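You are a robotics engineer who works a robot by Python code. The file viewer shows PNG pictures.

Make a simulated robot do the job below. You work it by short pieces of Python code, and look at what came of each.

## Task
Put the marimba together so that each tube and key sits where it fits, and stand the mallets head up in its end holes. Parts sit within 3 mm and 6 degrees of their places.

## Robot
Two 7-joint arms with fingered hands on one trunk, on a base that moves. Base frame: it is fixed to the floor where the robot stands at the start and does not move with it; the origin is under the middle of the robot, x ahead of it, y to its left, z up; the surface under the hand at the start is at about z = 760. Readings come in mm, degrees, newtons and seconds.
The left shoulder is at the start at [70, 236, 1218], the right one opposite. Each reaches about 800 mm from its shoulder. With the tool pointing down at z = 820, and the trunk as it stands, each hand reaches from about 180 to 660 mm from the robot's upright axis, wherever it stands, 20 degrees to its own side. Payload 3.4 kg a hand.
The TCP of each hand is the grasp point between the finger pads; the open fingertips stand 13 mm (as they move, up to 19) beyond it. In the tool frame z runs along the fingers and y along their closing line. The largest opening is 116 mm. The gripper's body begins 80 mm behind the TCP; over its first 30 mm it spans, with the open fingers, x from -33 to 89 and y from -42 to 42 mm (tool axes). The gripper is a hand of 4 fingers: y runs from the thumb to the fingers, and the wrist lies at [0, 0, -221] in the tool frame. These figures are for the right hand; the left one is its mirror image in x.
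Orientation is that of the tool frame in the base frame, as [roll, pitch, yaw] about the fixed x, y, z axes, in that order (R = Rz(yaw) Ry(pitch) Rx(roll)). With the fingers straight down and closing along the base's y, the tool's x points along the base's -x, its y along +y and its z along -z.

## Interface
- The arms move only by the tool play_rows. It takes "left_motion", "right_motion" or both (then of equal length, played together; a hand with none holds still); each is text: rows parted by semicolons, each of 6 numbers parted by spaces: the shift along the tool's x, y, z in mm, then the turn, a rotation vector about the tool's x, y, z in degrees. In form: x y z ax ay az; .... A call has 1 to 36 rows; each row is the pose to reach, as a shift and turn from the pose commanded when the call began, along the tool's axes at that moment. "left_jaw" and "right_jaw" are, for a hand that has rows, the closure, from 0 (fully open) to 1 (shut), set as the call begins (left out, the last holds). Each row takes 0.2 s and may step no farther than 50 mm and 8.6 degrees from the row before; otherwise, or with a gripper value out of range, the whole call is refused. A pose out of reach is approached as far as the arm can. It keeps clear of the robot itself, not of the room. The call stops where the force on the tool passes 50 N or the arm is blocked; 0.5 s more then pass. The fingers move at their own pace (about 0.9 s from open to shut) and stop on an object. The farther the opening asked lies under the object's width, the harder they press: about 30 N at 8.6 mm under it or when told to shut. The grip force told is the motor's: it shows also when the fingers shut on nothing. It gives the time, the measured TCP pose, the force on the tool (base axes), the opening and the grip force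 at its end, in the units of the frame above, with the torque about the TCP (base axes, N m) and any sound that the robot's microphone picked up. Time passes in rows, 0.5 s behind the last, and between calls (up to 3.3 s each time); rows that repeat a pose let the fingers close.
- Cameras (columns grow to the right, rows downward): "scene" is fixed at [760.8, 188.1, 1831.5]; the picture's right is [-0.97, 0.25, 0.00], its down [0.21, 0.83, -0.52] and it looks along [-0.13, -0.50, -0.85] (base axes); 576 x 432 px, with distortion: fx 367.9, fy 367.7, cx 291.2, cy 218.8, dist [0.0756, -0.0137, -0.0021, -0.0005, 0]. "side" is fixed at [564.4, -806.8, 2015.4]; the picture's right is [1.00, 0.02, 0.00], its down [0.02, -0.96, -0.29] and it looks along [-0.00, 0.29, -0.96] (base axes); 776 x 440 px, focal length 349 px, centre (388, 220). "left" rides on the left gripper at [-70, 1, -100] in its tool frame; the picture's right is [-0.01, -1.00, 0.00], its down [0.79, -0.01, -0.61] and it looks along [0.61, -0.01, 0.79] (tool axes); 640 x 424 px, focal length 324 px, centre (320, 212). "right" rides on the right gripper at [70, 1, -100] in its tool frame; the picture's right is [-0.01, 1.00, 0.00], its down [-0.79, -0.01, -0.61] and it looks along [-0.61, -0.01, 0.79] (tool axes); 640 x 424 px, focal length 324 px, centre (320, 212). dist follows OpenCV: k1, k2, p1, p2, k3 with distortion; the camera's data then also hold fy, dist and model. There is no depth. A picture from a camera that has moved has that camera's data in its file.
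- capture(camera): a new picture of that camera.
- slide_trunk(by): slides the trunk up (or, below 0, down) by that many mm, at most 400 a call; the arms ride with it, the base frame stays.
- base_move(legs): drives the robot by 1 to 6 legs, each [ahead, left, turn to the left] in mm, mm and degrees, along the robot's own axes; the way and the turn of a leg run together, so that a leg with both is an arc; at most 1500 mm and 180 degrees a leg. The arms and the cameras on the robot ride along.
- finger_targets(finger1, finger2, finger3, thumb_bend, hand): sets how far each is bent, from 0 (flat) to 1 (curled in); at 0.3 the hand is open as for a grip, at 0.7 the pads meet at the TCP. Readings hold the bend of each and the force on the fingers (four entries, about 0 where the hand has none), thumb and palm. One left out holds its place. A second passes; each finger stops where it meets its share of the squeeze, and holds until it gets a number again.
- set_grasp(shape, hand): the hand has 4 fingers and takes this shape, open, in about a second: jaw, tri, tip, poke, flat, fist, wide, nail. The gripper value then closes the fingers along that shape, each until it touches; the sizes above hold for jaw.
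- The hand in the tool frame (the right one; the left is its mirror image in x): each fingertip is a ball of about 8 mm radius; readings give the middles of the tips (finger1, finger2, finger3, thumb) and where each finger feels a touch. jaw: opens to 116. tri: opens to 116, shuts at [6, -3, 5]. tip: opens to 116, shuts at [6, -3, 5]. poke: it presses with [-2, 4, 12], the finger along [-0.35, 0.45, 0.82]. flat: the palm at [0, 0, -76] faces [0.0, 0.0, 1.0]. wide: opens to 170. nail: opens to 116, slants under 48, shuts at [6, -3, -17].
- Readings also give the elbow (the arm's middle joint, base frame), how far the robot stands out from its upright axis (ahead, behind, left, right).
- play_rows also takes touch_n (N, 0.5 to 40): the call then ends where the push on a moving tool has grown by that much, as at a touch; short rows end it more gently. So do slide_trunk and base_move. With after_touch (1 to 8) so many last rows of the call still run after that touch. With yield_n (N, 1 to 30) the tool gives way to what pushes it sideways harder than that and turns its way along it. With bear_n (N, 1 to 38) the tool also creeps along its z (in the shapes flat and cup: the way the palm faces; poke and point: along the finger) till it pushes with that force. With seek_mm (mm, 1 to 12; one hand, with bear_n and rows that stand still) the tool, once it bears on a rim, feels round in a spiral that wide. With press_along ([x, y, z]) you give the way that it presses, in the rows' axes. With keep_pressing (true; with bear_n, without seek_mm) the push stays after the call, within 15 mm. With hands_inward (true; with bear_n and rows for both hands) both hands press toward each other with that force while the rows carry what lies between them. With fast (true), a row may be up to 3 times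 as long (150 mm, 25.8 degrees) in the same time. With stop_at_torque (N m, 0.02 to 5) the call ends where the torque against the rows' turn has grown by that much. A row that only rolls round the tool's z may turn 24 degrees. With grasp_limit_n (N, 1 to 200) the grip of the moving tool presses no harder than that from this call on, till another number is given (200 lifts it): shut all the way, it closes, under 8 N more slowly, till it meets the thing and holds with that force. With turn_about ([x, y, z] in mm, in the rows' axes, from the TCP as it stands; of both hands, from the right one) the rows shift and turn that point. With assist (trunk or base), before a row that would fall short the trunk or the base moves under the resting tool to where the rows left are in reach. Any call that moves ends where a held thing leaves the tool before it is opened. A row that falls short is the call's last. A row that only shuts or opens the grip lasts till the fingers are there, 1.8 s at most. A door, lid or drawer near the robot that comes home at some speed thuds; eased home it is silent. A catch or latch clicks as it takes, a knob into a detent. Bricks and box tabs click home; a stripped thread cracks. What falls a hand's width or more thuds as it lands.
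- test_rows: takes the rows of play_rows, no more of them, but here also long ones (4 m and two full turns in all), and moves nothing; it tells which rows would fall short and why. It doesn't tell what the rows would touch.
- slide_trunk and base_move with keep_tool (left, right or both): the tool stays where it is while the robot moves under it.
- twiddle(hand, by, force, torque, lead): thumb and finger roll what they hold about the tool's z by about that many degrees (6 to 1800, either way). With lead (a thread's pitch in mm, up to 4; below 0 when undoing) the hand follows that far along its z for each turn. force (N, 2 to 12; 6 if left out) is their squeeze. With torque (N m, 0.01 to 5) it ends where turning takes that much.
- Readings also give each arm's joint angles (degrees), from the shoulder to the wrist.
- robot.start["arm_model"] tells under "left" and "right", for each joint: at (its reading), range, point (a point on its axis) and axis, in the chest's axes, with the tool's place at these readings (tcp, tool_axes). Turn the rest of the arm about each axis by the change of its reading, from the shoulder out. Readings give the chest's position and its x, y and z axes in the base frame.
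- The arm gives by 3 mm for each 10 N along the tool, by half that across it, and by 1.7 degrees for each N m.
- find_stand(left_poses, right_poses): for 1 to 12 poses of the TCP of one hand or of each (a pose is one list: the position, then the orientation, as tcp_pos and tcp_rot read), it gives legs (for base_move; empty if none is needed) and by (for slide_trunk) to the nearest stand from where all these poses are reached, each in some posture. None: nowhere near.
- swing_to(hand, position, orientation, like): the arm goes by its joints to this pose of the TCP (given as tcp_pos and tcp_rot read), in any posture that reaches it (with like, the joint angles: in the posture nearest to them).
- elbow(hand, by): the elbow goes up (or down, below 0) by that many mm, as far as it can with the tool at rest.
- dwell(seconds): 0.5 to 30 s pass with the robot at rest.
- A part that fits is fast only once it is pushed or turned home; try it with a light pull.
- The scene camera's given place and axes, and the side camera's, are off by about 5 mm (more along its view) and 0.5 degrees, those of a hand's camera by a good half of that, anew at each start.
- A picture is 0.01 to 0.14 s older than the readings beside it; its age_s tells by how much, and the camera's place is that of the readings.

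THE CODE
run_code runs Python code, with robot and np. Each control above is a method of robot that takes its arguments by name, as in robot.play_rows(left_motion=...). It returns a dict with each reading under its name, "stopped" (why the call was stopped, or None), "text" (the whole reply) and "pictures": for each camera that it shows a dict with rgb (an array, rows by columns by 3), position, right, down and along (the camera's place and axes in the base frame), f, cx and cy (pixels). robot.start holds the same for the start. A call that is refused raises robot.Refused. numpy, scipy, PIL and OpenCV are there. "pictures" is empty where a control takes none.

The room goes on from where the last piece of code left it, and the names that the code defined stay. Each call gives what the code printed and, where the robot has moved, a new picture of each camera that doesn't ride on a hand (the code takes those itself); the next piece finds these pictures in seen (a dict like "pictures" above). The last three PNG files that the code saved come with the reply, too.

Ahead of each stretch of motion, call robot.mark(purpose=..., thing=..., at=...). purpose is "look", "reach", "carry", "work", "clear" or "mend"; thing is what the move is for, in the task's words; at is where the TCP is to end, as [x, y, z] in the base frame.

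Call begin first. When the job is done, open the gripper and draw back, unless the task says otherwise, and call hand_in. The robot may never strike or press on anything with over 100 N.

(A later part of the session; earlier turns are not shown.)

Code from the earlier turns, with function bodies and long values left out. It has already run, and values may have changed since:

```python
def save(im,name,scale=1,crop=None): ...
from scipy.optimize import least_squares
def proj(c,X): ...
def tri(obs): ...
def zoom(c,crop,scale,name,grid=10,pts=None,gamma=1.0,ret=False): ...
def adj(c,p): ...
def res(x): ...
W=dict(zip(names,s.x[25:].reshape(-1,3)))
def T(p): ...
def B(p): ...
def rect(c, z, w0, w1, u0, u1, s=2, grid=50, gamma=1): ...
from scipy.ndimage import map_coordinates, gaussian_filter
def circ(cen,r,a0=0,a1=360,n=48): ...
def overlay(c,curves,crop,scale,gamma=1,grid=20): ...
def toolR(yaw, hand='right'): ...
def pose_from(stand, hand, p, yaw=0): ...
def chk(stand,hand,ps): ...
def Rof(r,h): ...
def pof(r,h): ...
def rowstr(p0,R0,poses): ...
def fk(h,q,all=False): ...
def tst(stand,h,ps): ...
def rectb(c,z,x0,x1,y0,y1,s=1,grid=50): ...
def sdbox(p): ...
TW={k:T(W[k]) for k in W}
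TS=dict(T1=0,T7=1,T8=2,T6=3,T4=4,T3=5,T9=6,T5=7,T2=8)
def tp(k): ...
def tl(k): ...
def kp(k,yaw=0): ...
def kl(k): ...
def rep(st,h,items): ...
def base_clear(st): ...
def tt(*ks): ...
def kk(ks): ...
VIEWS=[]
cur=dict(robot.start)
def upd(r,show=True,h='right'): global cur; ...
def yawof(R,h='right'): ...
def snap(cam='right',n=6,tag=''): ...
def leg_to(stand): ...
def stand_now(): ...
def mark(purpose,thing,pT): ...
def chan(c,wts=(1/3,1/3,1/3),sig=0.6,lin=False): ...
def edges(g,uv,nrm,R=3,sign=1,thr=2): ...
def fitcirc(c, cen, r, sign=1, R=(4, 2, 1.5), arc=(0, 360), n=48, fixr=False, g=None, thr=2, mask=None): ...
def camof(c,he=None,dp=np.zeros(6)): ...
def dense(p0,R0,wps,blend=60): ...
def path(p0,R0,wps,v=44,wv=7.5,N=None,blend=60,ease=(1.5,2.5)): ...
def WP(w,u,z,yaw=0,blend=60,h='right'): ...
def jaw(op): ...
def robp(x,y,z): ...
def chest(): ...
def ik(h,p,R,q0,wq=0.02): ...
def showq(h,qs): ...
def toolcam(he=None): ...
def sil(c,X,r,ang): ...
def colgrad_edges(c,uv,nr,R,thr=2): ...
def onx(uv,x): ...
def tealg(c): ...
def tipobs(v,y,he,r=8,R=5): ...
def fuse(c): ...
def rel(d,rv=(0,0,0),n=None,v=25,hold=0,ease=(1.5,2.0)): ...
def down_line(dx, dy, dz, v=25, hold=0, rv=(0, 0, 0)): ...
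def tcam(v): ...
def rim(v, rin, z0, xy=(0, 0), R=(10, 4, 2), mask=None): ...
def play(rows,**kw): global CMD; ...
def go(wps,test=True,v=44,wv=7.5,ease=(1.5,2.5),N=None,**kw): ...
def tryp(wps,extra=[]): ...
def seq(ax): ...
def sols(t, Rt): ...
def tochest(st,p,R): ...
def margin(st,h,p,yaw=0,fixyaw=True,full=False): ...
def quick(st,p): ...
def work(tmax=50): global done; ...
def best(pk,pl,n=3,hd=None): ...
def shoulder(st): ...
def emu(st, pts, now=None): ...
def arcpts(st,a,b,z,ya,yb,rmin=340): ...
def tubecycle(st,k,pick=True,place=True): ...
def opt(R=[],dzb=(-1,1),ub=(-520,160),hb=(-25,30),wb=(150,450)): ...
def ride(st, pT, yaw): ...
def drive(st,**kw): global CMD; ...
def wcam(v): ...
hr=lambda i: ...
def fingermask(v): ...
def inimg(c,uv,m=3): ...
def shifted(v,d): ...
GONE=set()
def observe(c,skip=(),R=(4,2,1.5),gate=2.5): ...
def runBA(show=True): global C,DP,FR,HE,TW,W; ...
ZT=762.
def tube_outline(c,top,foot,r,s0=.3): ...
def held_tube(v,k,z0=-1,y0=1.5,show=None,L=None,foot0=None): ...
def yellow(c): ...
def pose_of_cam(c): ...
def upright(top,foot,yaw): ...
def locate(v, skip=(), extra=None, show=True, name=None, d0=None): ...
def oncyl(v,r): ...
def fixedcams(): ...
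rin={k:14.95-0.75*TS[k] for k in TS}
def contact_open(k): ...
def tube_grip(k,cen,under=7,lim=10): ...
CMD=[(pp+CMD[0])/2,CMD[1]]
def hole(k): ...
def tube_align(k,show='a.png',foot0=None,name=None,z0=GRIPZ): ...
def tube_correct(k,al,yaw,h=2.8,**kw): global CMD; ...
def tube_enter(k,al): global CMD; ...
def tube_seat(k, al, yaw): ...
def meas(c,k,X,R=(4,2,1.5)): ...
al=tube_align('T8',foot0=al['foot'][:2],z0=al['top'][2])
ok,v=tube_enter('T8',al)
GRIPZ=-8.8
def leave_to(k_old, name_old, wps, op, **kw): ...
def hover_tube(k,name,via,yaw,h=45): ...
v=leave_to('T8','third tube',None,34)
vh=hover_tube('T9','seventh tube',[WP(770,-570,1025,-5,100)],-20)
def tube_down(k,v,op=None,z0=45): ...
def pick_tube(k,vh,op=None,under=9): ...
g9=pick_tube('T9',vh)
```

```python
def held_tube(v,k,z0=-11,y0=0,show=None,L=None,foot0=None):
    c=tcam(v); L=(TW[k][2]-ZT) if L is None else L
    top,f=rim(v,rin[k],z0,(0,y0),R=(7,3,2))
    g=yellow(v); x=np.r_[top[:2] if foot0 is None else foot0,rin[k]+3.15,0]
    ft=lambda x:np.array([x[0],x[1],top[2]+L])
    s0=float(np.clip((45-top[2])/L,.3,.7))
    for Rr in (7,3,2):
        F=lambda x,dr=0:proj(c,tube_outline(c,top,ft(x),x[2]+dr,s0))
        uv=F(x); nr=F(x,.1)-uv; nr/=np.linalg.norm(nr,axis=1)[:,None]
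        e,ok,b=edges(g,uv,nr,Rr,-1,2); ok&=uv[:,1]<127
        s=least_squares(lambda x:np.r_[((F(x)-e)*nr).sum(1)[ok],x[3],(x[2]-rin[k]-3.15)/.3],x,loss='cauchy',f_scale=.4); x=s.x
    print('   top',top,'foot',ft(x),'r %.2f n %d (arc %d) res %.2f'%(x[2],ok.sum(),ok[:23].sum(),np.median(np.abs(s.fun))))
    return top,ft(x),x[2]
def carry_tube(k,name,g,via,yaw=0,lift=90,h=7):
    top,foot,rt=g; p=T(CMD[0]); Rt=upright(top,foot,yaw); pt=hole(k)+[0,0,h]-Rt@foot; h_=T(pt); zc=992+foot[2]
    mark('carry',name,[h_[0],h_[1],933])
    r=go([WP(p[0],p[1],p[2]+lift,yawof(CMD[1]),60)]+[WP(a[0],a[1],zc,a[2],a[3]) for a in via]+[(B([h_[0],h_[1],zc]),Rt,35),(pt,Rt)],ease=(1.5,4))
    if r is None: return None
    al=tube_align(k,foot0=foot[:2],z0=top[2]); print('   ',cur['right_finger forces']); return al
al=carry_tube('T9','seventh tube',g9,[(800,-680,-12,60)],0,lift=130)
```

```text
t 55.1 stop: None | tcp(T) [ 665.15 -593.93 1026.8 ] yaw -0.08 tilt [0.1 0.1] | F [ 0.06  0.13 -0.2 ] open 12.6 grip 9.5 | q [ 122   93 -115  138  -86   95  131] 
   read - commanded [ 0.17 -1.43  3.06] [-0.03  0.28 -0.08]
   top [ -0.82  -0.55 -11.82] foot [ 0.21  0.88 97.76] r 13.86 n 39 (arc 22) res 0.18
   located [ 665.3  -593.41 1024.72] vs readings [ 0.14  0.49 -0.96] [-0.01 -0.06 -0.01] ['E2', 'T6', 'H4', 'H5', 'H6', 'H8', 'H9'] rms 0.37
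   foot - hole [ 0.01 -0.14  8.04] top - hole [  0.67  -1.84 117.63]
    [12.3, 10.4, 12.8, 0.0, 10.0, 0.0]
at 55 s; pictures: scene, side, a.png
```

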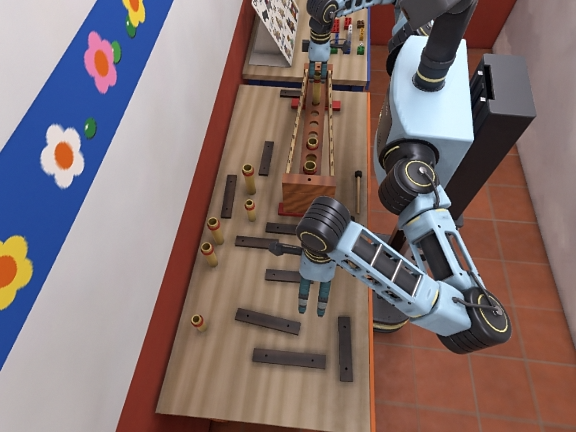

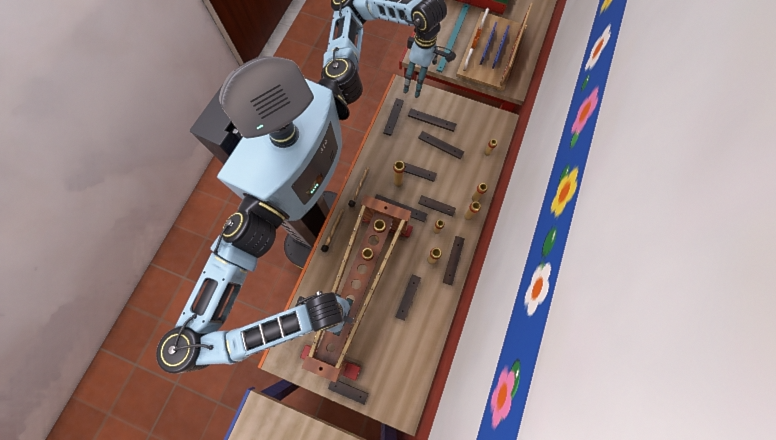

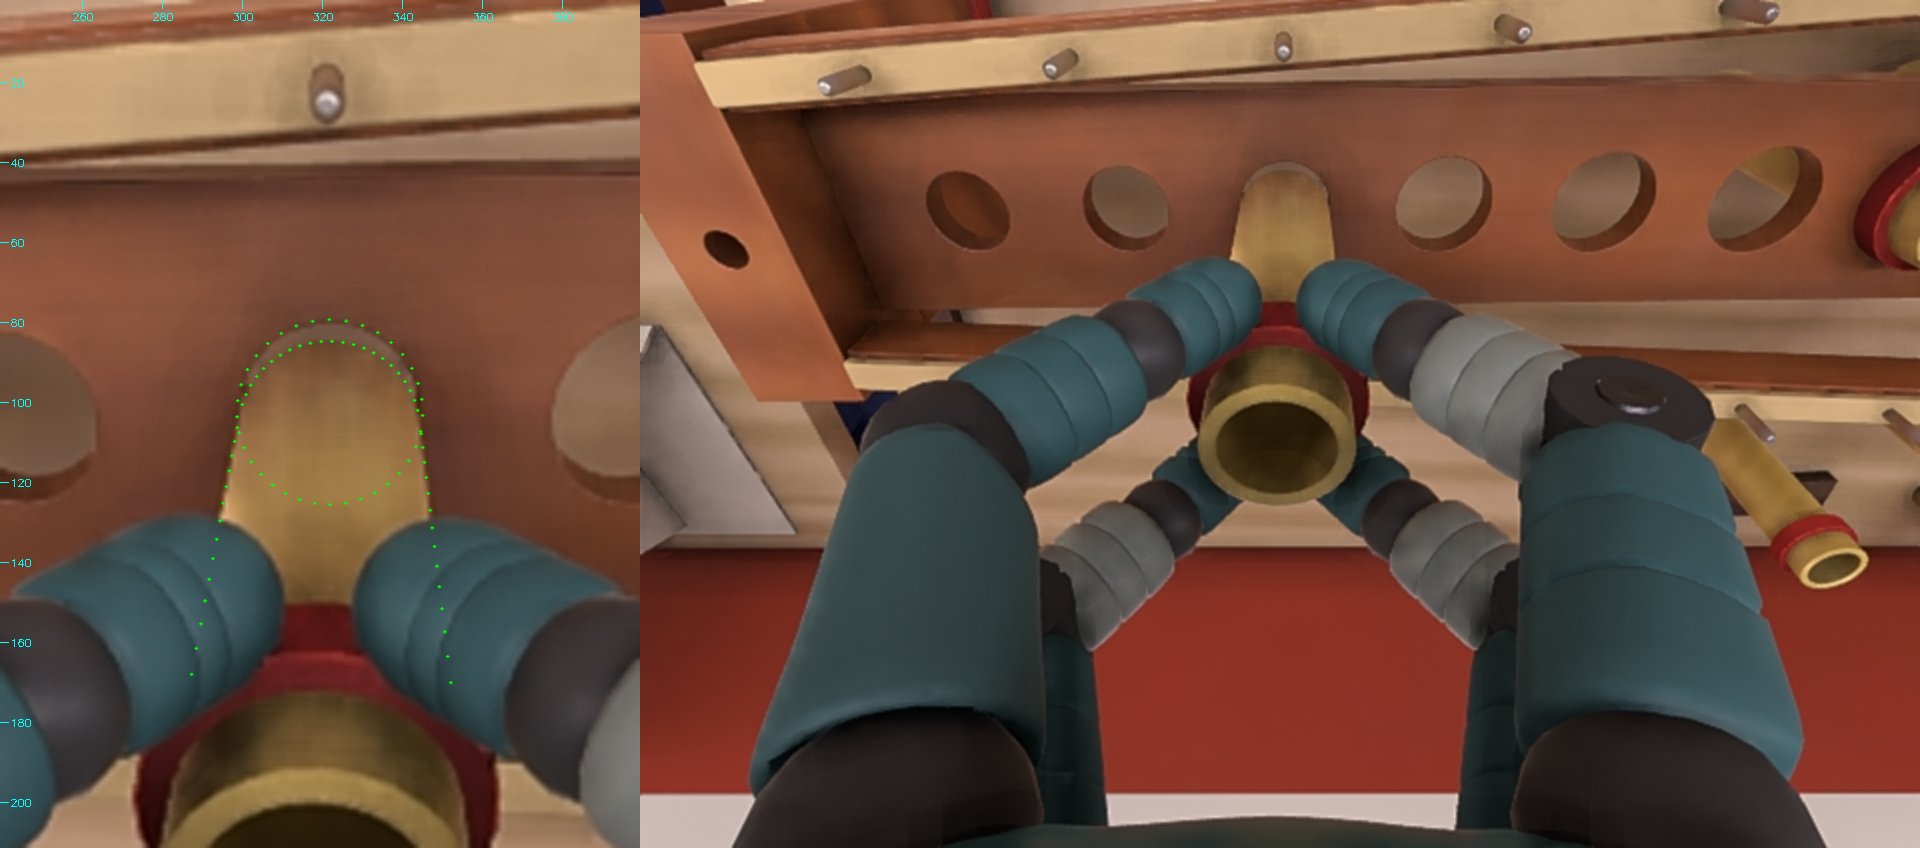

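```python
locate(al['v'],skip=['H7'],name='v13',show=False)
def tube_seat(k,al,yaw):
    Rt=upright(al['top'],al['foot'],yaw); ps=hole(k)+[0,0,max(23,15.8-al['top'][2])]-Rt@al['top']
    dz=CMD[0][2]-ps[2]
    return go([(ps+[0,0,dz*.7],Rt,15),(ps,Rt)],v=18,ease=(1.5,3))
def can_seat(k,yaw):
    h_=T(hole(k)); t=tryp([WP(h_[0],h_[1],934,yaw)],[WP(h_[0],h_[1],1005,yaw)]); print('   ',t); return 'every row' in t[1]
if can_seat('T9',0):
    ok,v=tube_enter('T9',al); zoom(v,(200,0,440,250),3,'b.png',grid=20); print(ok)
    if ok:
        r=tube_seat('T9',al,0)
        v=snap(tag='T9 seated'); save(v['rgb'],'a.png',2); pp,RR,cc=locate(v,skip=['H7']); top=rim(v,rin['T9'],al['top'][2],R=(8,3,2))[0]; print(top,T(pp+RR@top-hole('T9')))
```

```text
(5, 'every row is in reach')
t 56.4 stop: None | tcp(T) [ 664.89 -592.   1006.4 ] yaw -0.08 tilt [0.1 0.1] | F [ 0.97  0.56 -0.3 ] open 12.6 grip 9.2 | q [ 119   93 -117  138  -89   92  131] 
   read - commanded [-0.4   1.27 -1.28] [-0.04  0.09 -0.02]
   top in tool [ -0.34  -0.53 -12.25] was [ -0.82  -0.55 -11.82]
True
t 58.4 stop: None | tcp(T) [ 663.68 -590.42  934.9 ] yaw 0.02 tilt [ 0.8 -0.5] | F [2.33 0.31 0.3 ] open 12.6 grip 10.2 | q [ 109   91 -123  137 -102   80  133] 
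   read - commanded [-1.01  1.34  0.2 ] [ 0.24 -0.26  0.01]
   located [ 664.73 -591.44  933.87] vs readings [ 0.63 -0.78 -1.17] [ 0.03 -0.   -0.07] ['H5', 'H9'] rms 0.03
[ -0.21  -0.5  -12.49] [-0.61  0.31 27.46]
at 58 s; pictures: scene, side, b.png, a.png
```

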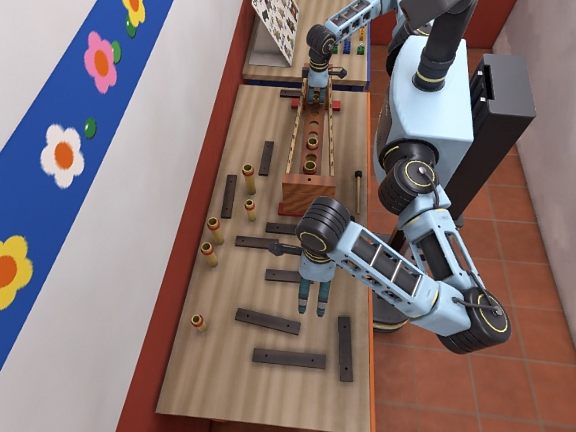

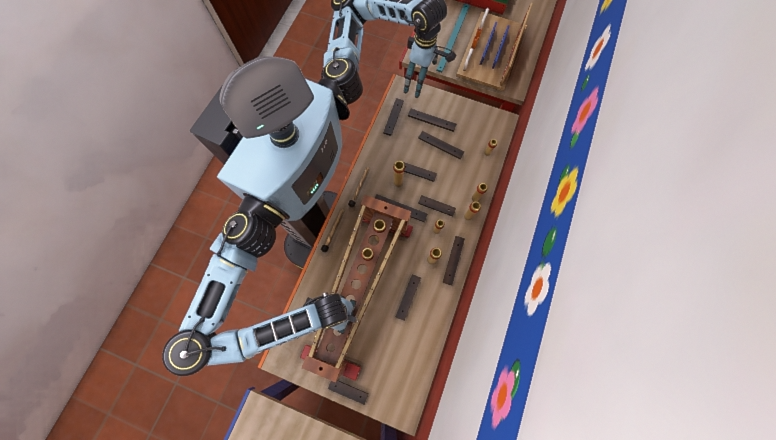

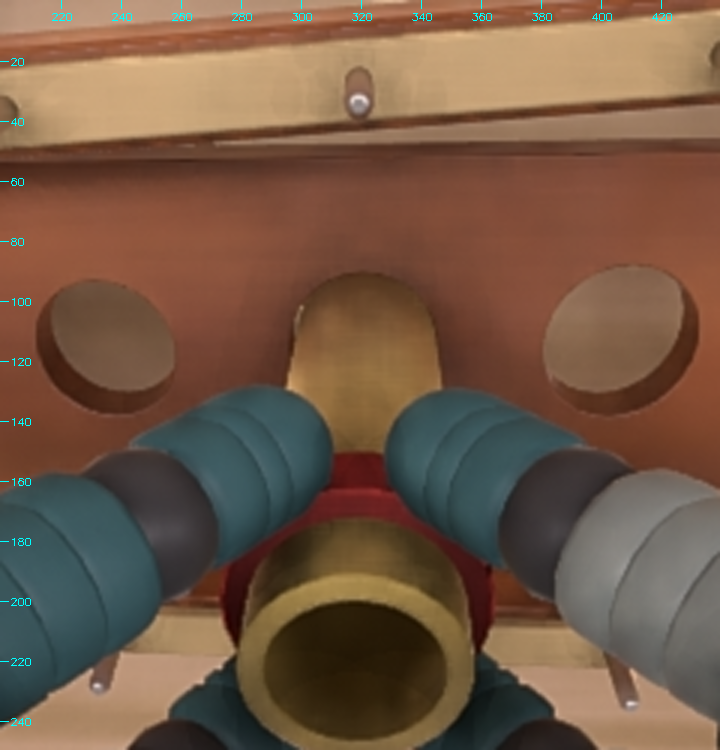

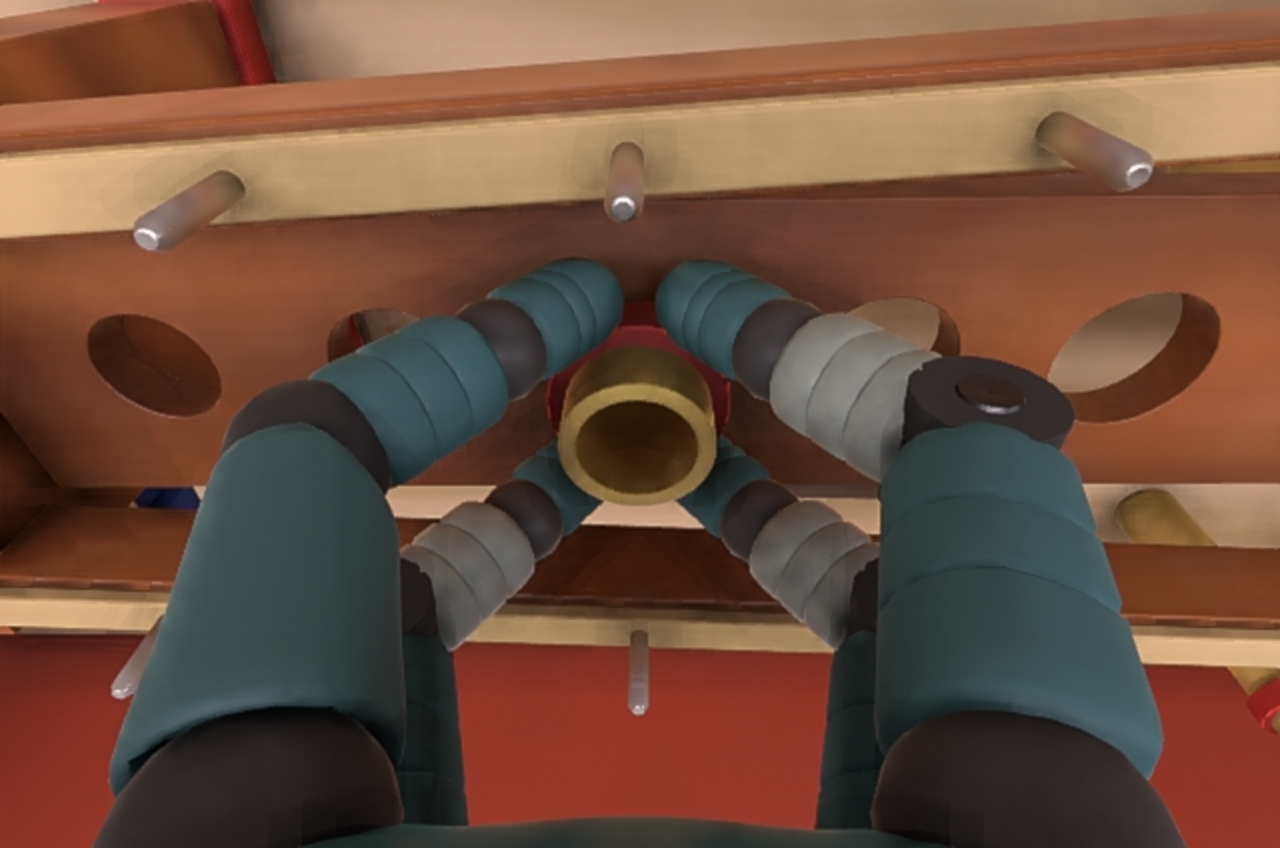

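```python
v=leave_to('T9','seventh tube',None,38)
vh=hover_tube('T6','fourth tube',[WP(790,-470,1020,8,100)],15)
if vh is not None:
    st=tuple(stand_now())+(0,)
    print('T7',emu(st,tubecycle(st,'T6')[1:]+[(700,-200,1010,20)]+tubecycle(st,'T7')))
    print('T5',emu(st,tubecycle(st,'T6')[1:]+tubecycle(st,'T5')))
    rep(st,'right',['T7','T5'])
```

```text
t 59.4 stop: None | tcp(T) [ 663.14 -591.57  934.2 ] yaw -0.18 tilt [ 0.7 -0.5] | F [-0.11  0.6  -0.1 ] open 38.8 grip 0.0 | q [ 109   92 -123  138 -102   81  133] 
   read - commanded [-1.56  0.19 -1.5 ] [ 0.24 -0.16 -0.19]
   released: top - hole [ 0.31  0.56 21.17]
t 63.3 stop: None | tcp(T) [ 867.03 -304.14  941.9 ] yaw 15.12 tilt [ 0.22 -0.04] | F [-0.61  0.21 -1.  ] open 37.1 grip 0.1 | q [  96   11 -109   77  -80   74  134] 
   read - commanded [-1.71 -0.98 -0.99] [-0.05 -0.22  0.11]
   located [ 868.24 -303.96  942.46] vs readings [-0.06 -0.08  0.09] [-0.09  0.03 -0.09] ['KB1', 'KG1', 'KG2', 'T5', 'T6'] rms 0.28
   rim [-0.8   0.78 44.96] map [-0.65  0.78 44.57]
T7 row 9, 10, 11 (row 9: the arm would meet the robot's body; short by 22.0 mm and 1.0 degrees
T5 ok
(np.float64(370.32079524467116), np.float64(-257.04032487015405), np.float64(-4.78453128528864), 0) right T7 -12/16 | T5 5/-29
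at 63 s; pictures: scene, side, a.png
```

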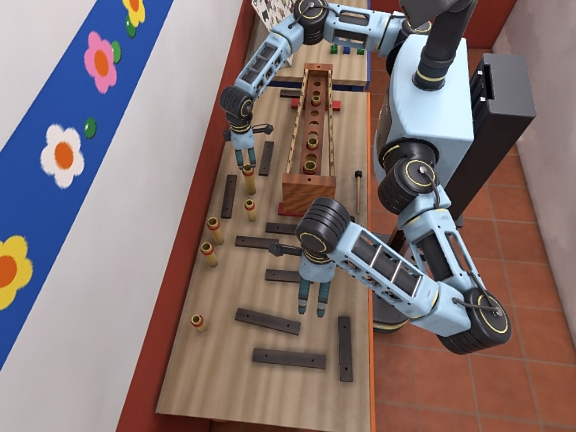

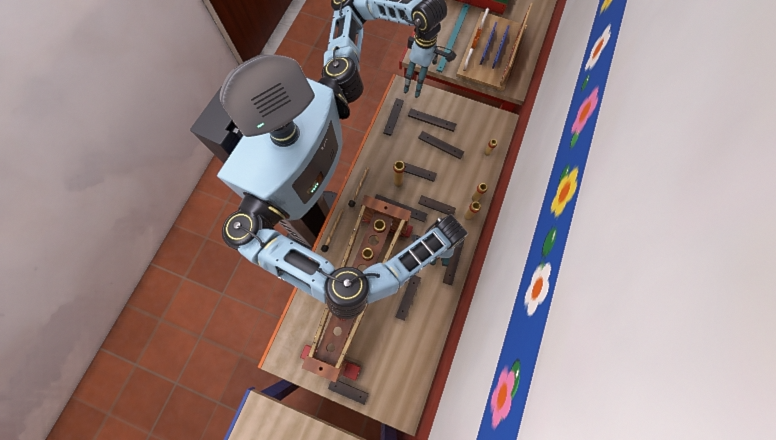

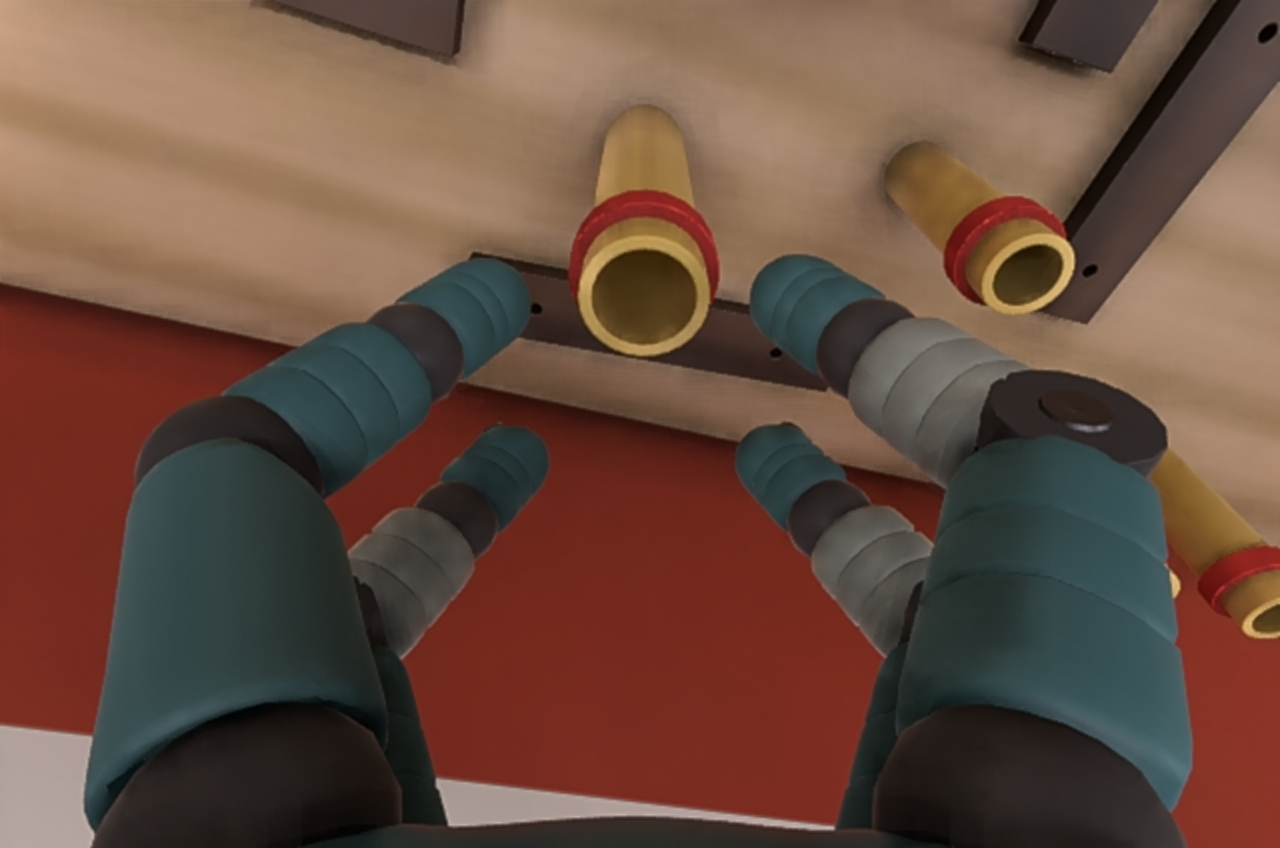

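```python
GRIPZ=-8.0
g6=pick_tube('T6',vh,under=8)
if g6 is not None and min(cur['right_finger forces'][i] for i in (0,1,2,4))>3:
    al=carry_tube('T6','fourth tube',g6,[(800,-370,8,60)],4,lift=130)
```

```text
t 64.7 stop: None | tcp(T) [ 869.07 -302.13  891.  ] yaw 15.12 tilt [ 0.12 -0.07] | F [-0.06 -0.13  0.2 ] open 37.1 grip 0.1 | q [  91    9 -112   74  -83   69  134] 
   read - commanded [-0.24  0.06  1.07] [-0.08 -0.12  0.11]
   rim in tool [-0.22 -0.63 -6.86]
t 66.2 stop: None | tcp(T) [ 869.2  -302.19  890.8 ] yaw 15.12 tilt [ 0.12 -0.07] | F [-0.13  0.38 -0.7 ] open 21.3 grip 10.2 | q [  91    9 -112   74  -83   69  134] 
   read - commanded [-0.11 -0.    0.87] [-0.08 -0.12  0.11]
    24.450587140361755 [8.2, 7.4, 8.1, 0.0, 6.9, 0.1] [[18.8, 15.6, 3.9], [-19.2, 16.3, 4.0], [-19.2, -15.2, 4.1], [18.9, -16.8, 3.3]] [[14.4, 12.7, 3.7], [-14.5, 11.9, 4.1], [-15.0, -11.7, 3.1], [15.1, -12.5, 2.9]]
   top [ 0.33  0.64 -8.07] foot [ -0.48  -3.02 127.82] r 15.89 n 44 (arc 23) res 0.13
t 69.6 stop: None | tcp(T) [ 665.91 -442.49 1052.5 ] yaw 4.12 tilt [-0.53  1.77] | F [0.21 0.29 0.3 ] open 20.6 grip 10.1 | q [ 114   61 -102  140  -75   86  159] 
   read - commanded [ 0.31  0.09 -1.26] [0.25 0.07 0.11]
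   top [ 1.25  0.01 -8.62] foot [  0.85  -1.41 127.28] r 15.26 n 36 (arc 14) res 0.37
   located [ 665.13 -443.71 1051.73] vs readings [-0.43 -0.93 -0.16] [-0.04  0.1  -0.04] ['KG2', 'E1', 'T3', 'H2', 'H5', 'H6', 'H8'] rms 0.15
   foot - hole [-2.39  0.81  5.57] top - hole [ -1.3   -1.87 141.44]
    [9.1, 8.6, 9.6, 0.0, 8.1, 0.0]
at 70 s; pictures: scene, side, a.png
```

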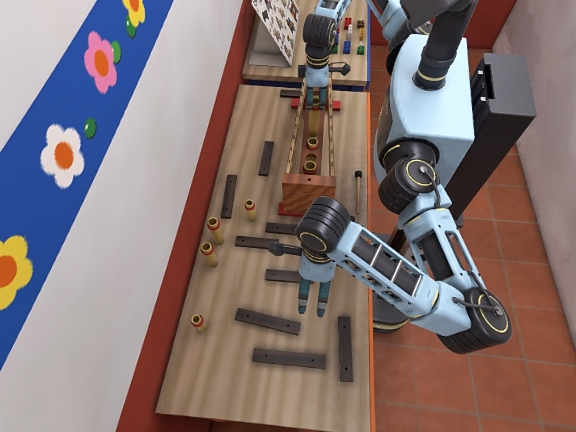

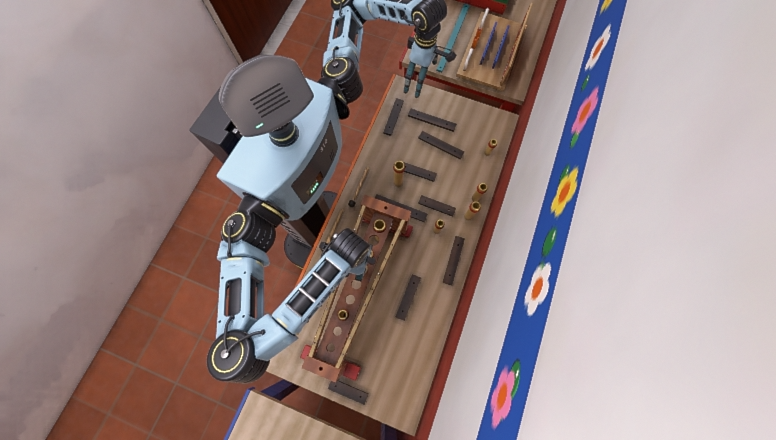

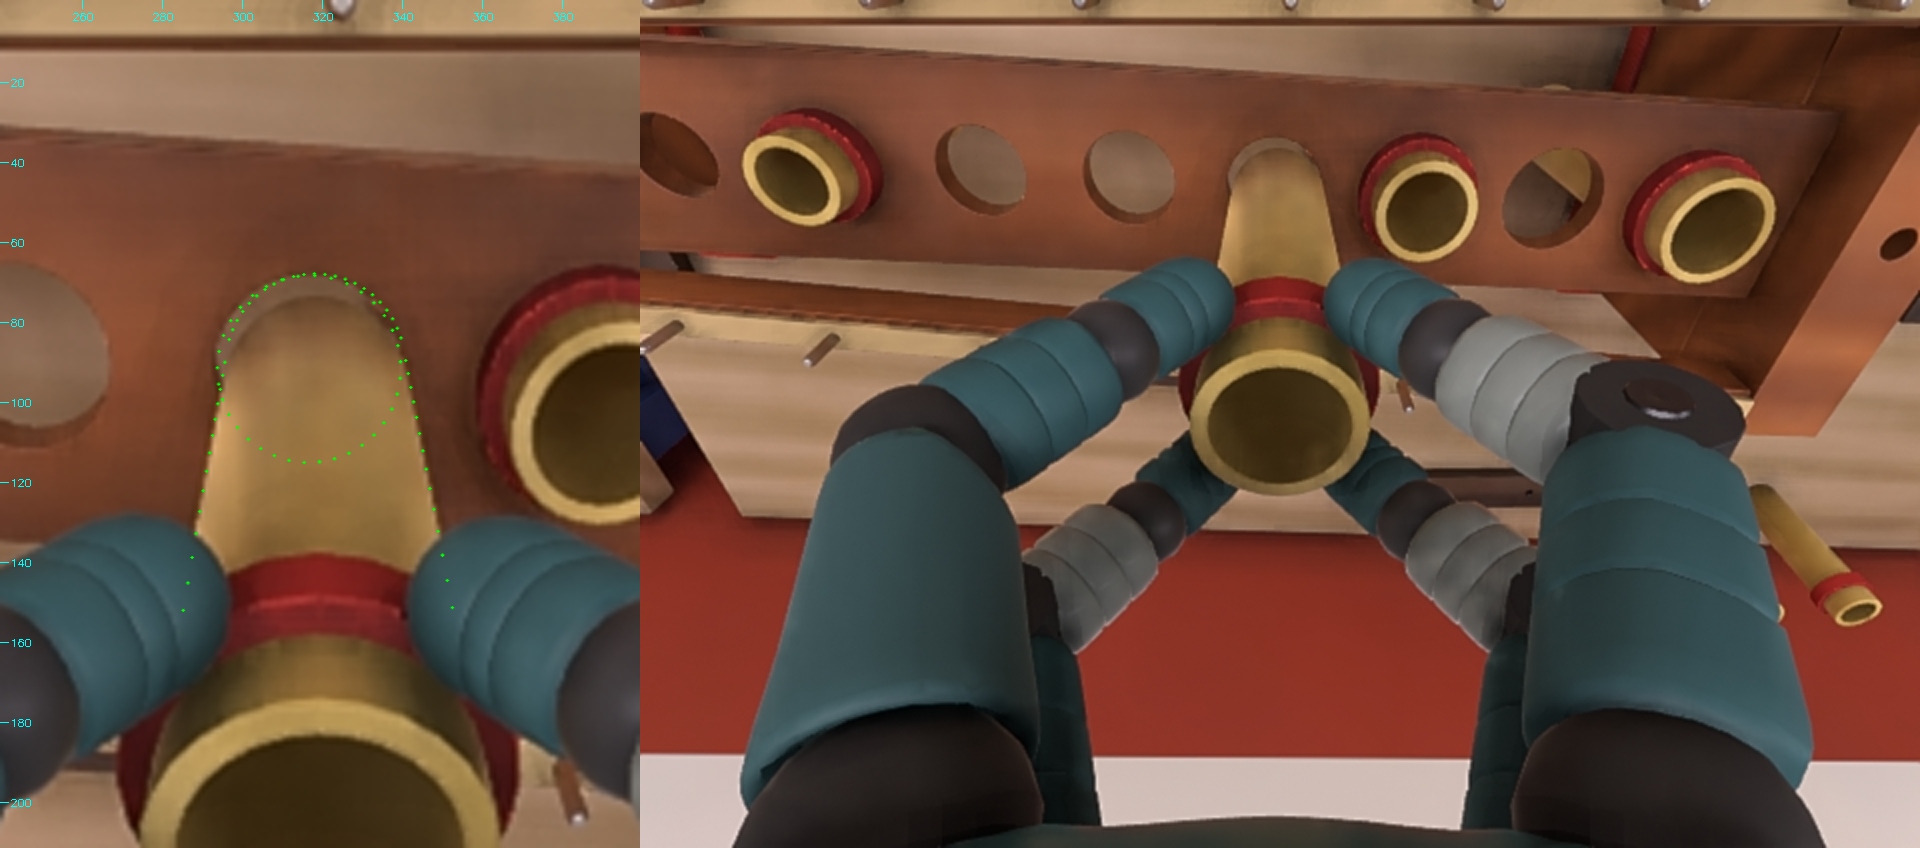

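```python
def yratio(c):
    a=gaussian_filter(c['rgb'].astype(float),(.7,.7,0))+3; return -a[...,2]/a[...,1]*200
def held_tube(v,k,z0=-11,y0=0,show=None,L=None,foot0=None):
    c=tcam(v); L=(TW[k][2]-ZT) if L is None else L
    top,f=rim(v,rin[k],z0,(0,y0),R=(7,3,2))
    g=yellow(v); g2=yratio(v); x=np.r_[top[:2] if foot0 is None else foot0,rin[k]+3.15,0]
    ft=lambda x:np.array([x[0],x[1],top[2]+L])
    s0=float(np.clip((45-top[2])/L,.3,.7))
    for Rr in (8,3,2):
        F=lambda x,dr=0:proj(c,tube_outline(c,top,ft(x),x[2]+dr,s0))
        uv=F(x); nr=F(x,.1)-uv; nr/=np.linalg.norm(nr,axis=1)[:,None]
        e,ok,b=edges(g,uv,nr,Rr,-1,2); e2,ok2,b2=edges(g2,uv,nr,Rr,-1,4); e[:23]=e2[:23]; ok[:23]=ok2[:23]; ok&=uv[:,1]<127; ok[:4]=False; ok[19:23]=False
        s=least_squares(lambda x:np.r_[((F(x)-e)*nr).sum(1)[ok],x[3],(x[2]-rin[k]-3.15)/.15],x,loss='cauchy',f_scale=.4); x=s.x
    print('   top',top,'foot',ft(x),'r %.2f n %d (arc %d) res %.2f'%(x[2],ok.sum(),ok[:23].sum(),np.median(np.abs(s.fun))))
    return top,ft(x),x[2]
al=tube_align('T6',z0=-8.6,name='v14')
for v in VIEWS:
    if v['tag'] in('T8 over hole','T9 over hole','T1 just over hole'): print(v['tag']); held_tube(v,v['tag'][:2],z0={'T8':-14,'T9':-12,'T1':-1}[v['tag'][:2]])
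```

```text
top [ 1.24  0.01 -8.6 ] foot [ -3.61  -1.38 127.29] r 15.94 n 33 (arc 13) res 0.09
   located [ 665.12 -443.71 1051.72] vs readings [-0.44 -0.92 -0.17] [-0.04  0.1  -0.04] ['KG2', 'E1', 'T3', 'H2', 'H5', 'H6', 'H8'] rms 0.15
   foot - hole [2.05 1.17 5.51] top - hole [ -1.3   -1.86 141.42]
T1 just over hole
   top [-0.67  1.49  0.97] foot [  0.4    3.4  164.27] r 18.11 n 39 (arc 15) res 0.12
T1 just over hole
   top [-0.58  1.46  0.88] foot [  0.73   3.33 164.17] r 18.09 n 38 (arc 14) res 0.09
T8 over hole
   top [  0.46  -0.26 -14.36] foot [ -1.47   1.35 130.57] r 16.69 n 36 (arc 14) res 0.10
T8 over hole
   top [  0.45   0.01 -14.1 ] foot [ -1.56   0.8  130.82] r 16.67 n 37 (arc 15) res 0.14
T8 over hole
   top [  0.45   0.01 -14.1 ] foot [ -1.54   0.81 130.82] r 16.67 n 36 (arc 14) res 0.10
T9 over hole
   top [ -0.82  -0.55 -11.82] foot [ 0.29  0.9  97.76] r 13.82 n 32 (arc 15) res 0.08
at 70 s; pictures: a.png
```

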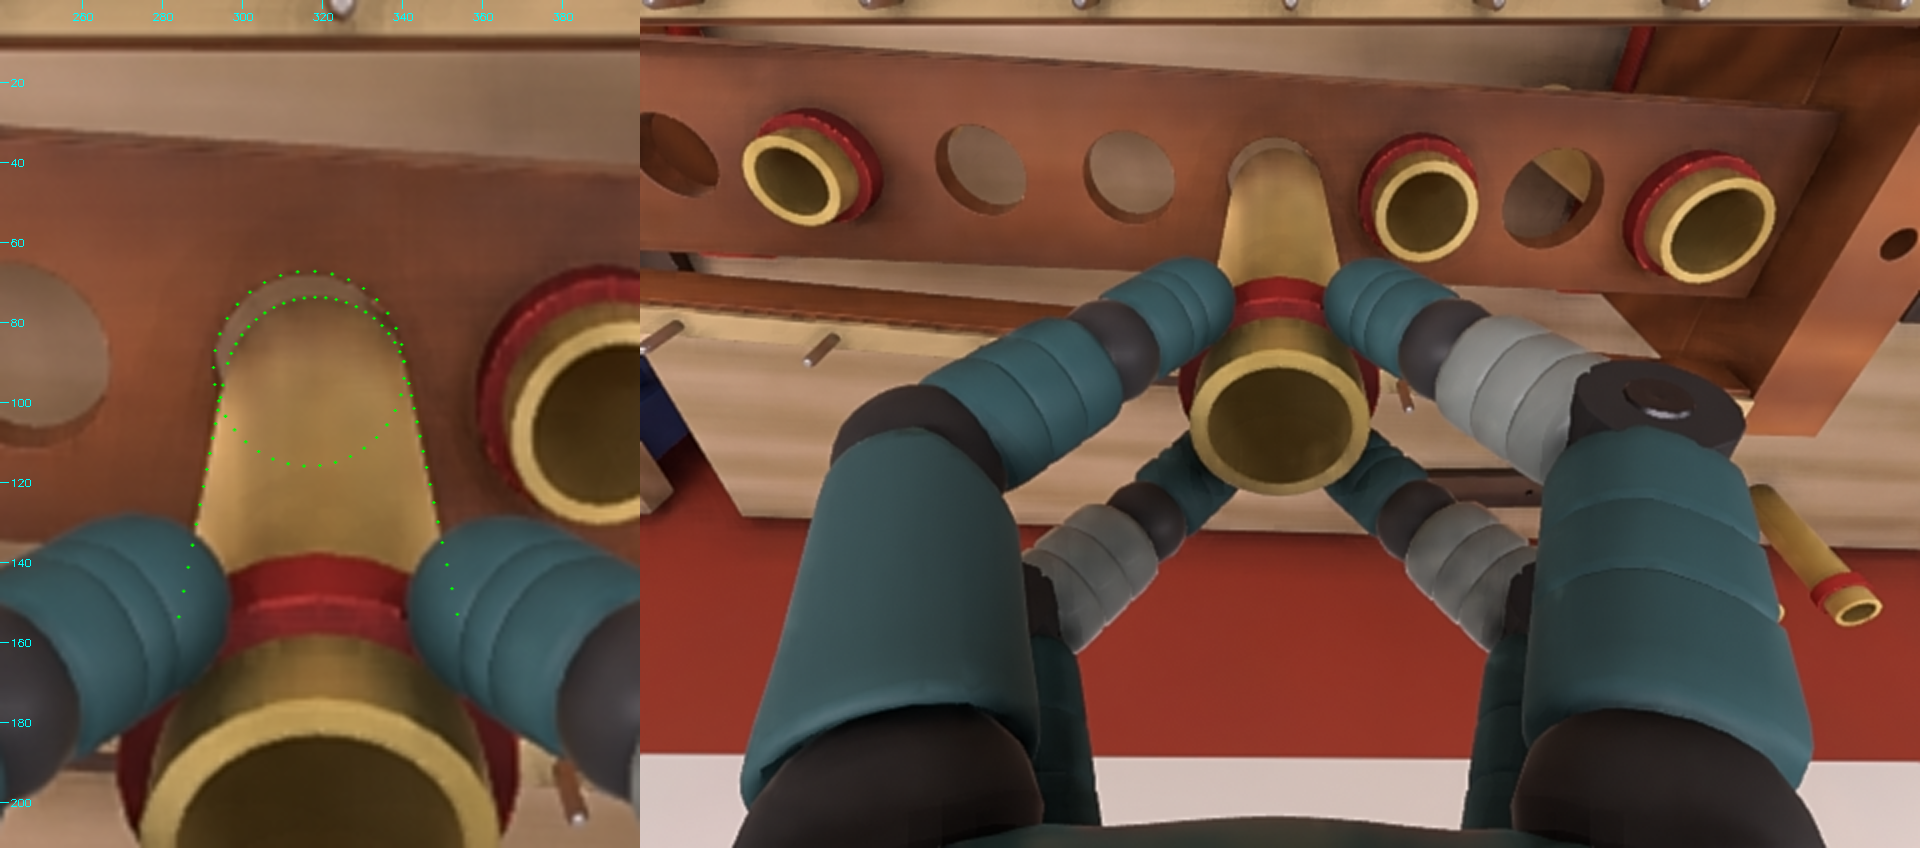

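```python
GRIPZ=-9.8
def finish_tube(k,al,yaw,tol=1.3,yaw2=None):
    if np.hypot(*al['e'][:2])>tol: al=tube_correct(k,al,yaw)
    if np.hypot(*al['e'][:2])>tol: print('STILL OFF'); return al,False
    if not can_seat(k,yaw if yaw2 is None else yaw2): return al,False
    ok,v=tube_enter(k,al); zoom(v,(200,0,440,250),3,'b.png',grid=20)
    if not ok: print('NOT ENTERED'); return al,False
    r=tube_seat(k,al,yaw if yaw2 is None else yaw2)
    if r is None: return al,False
    v=snap(tag=k+' seated'); save(v['rgb'],'c.png',1.5); pp,RR,cc=locate(v,skip=['H%d'%(TS[k]+1)]); top=rim(v,rin[k],al['top'][2],R=(8,3,2))[0]; print('   seated: top',top,T(pp+RR@top-hole(k)))
    return al,True
al,ok=finish_tube('T6',al,4)
```

```text
t 70.7 stop: None | tcp(T) [ 665.86 -441.77 1049.7 ] yaw 3.92 tilt [-1.72  0.18] | F [ 0.5   0.39 -0.3 ] open 20.7 grip 10.5 | q [ 116   58 -104  138  -73   86  159] 
   read - commanded [-0.35  0.27  0.65] [-0.26 -0.36 -0.09]
   top [ 1.22 -0.19 -8.66] foot [ -3.52  -0.44 127.23] r 15.91 n 34 (arc 14) res 0.16
   located [ 665.94 -441.23 1049.43] vs readings [-0.21  0.47 -0.36] [-0.03  0.09  0.02] ['KG2', 'T3', 'H2', 'H5', 'H6', 'H8'] rms 0.13
   foot - hole [0.04 1.26 3.24] top - hole [ -0.27   0.65 139.22]
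    (6, 'every row is in reach')
t 72.1 stop: None | tcp(T) [ 667.2  -442.24 1037.6 ] yaw 3.92 tilt [-1.72  0.18] | F [ 0.73 -0.27 -0.7 ] open 20.8 grip 9.6 | q [ 115   58 -105  138  -76   85  159] 
   read - commanded [1.3  0.25 0.41] [-0.05 -0.16 -0.08]
   top in tool [ 1.21 -0.2  -8.67] was [ 1.22 -0.19 -8.66]
t 74.4 stop: None | tcp(T) [ 665.21 -440.83  937.2 ] yaw 4.12 tilt [-1.92  0.16] | F [-0.42  0.28  0.3 ] open 21.5 grip 9.8 | q [ 102   55 -117  138  -96   74  163] 
   read - commanded [-0.98  1.09  2.53] [ 0.2  -0.09  0.11]
   located [ 665.42 -442.21  935.03] vs readings [ 0.41 -0.9  -1.31] [-0.06  0.01 -0.02] ['KB1', 'KH2', 'H2', 'H6'] rms 0.30
   seated: top [ 1.4   0.12 -8.51] [-0.98 -0.03 24.68]
at 74 s; pictures: scene, side, a.png, b.png, c.png
```

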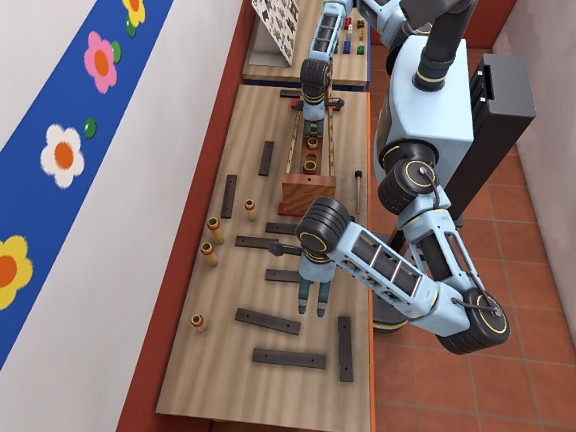

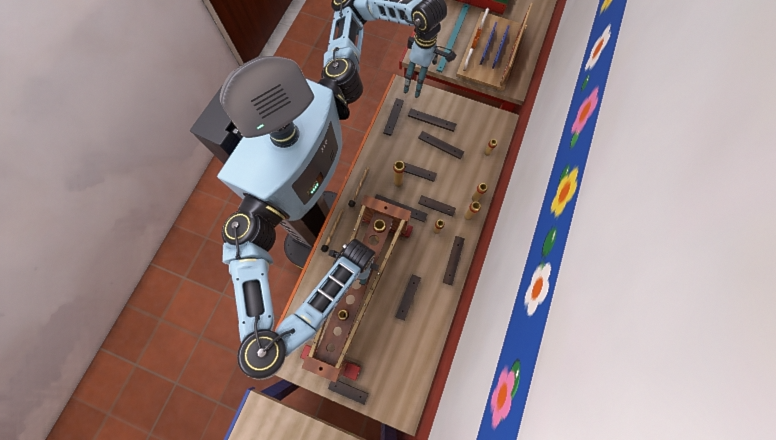

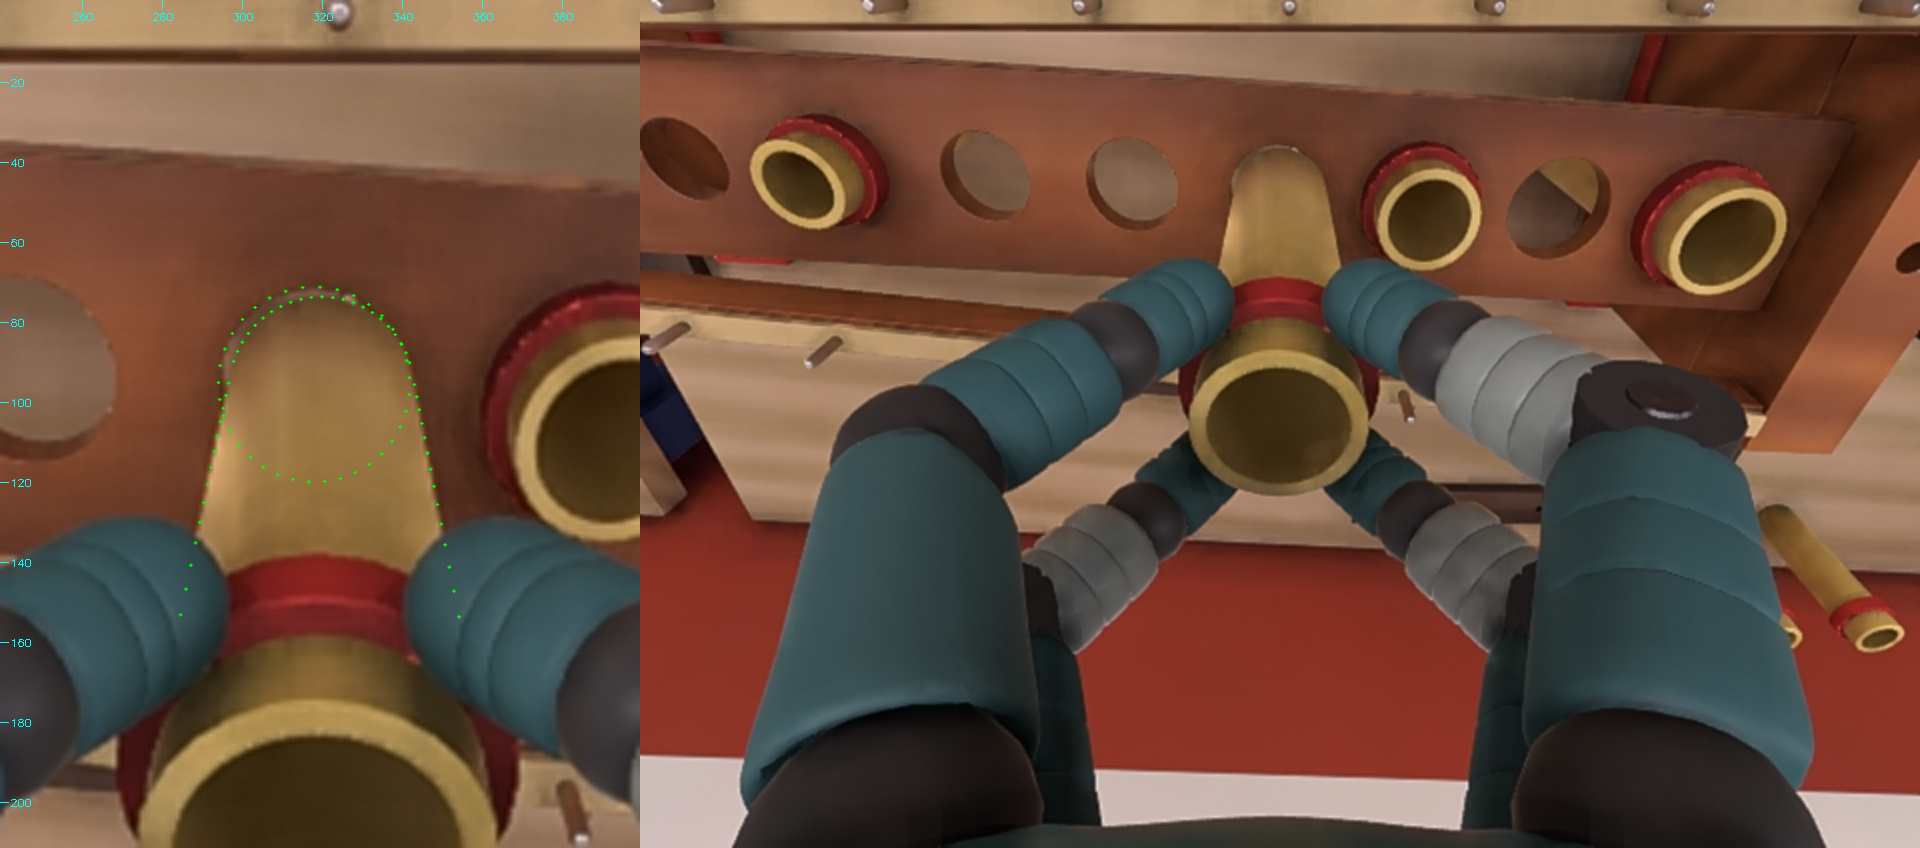

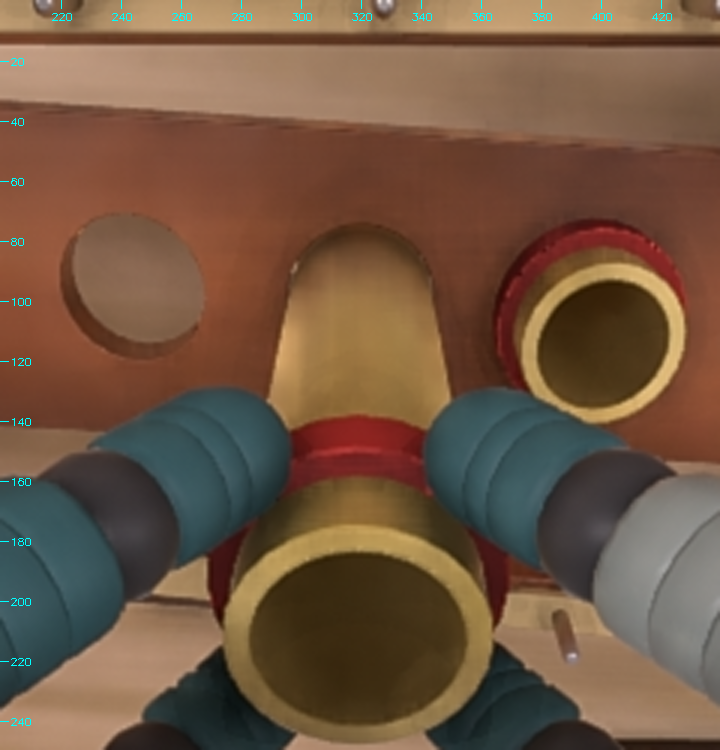

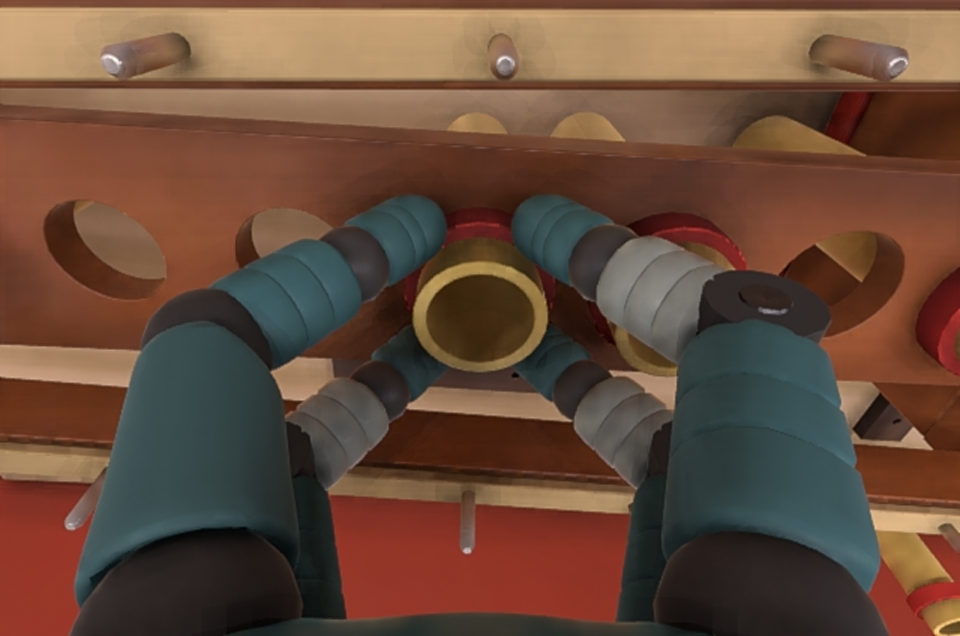

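```python
v=leave_to('T6','fourth tube',None,30)
vh=hover_tube('T5','eighth tube',[WP(770,-320,1020,15,100)],28)
```

```text
t 75.2 stop: None | tcp(T) [ 664.86 -440.75  936.7 ] yaw 3.92 tilt [-1.92  0.17] | F [-1.2  0.1 -1.5] open 26.9 grip 0.0 | q [ 103   56 -117  138  -95   74  162] 
   read - commanded [-1.33  1.18  1.03] [ 0.2  -0.09 -0.09]
   released: top - hole [-0.83 -0.01 22.78]
t 78.4 stop: None | tcp(T) [ 853.53 -188.51  908.1 ] yaw 27.82 tilt [0.08 0.27] | F [ 0.12 -0.91 -0.1 ] open 30.5 grip 0.1 | q [  88  -10 -107   58  -83   75  125] 
   read - commanded [2.93 3.15 0.74] [ 0.27 -0.08 -0.18]
   located [ 852.44 -188.8   908.36] vs readings [-0.81 -0.19  0.48] [-0.16  0.05 -0.03] ['KG1', 'T2', 'T4', 'T5'] rms 0.20
   rim [ 2.45 -1.73 47.46] map [ 2.98 -1.71 45.99]
at 78 s; pictures: scene, side, a.png
```

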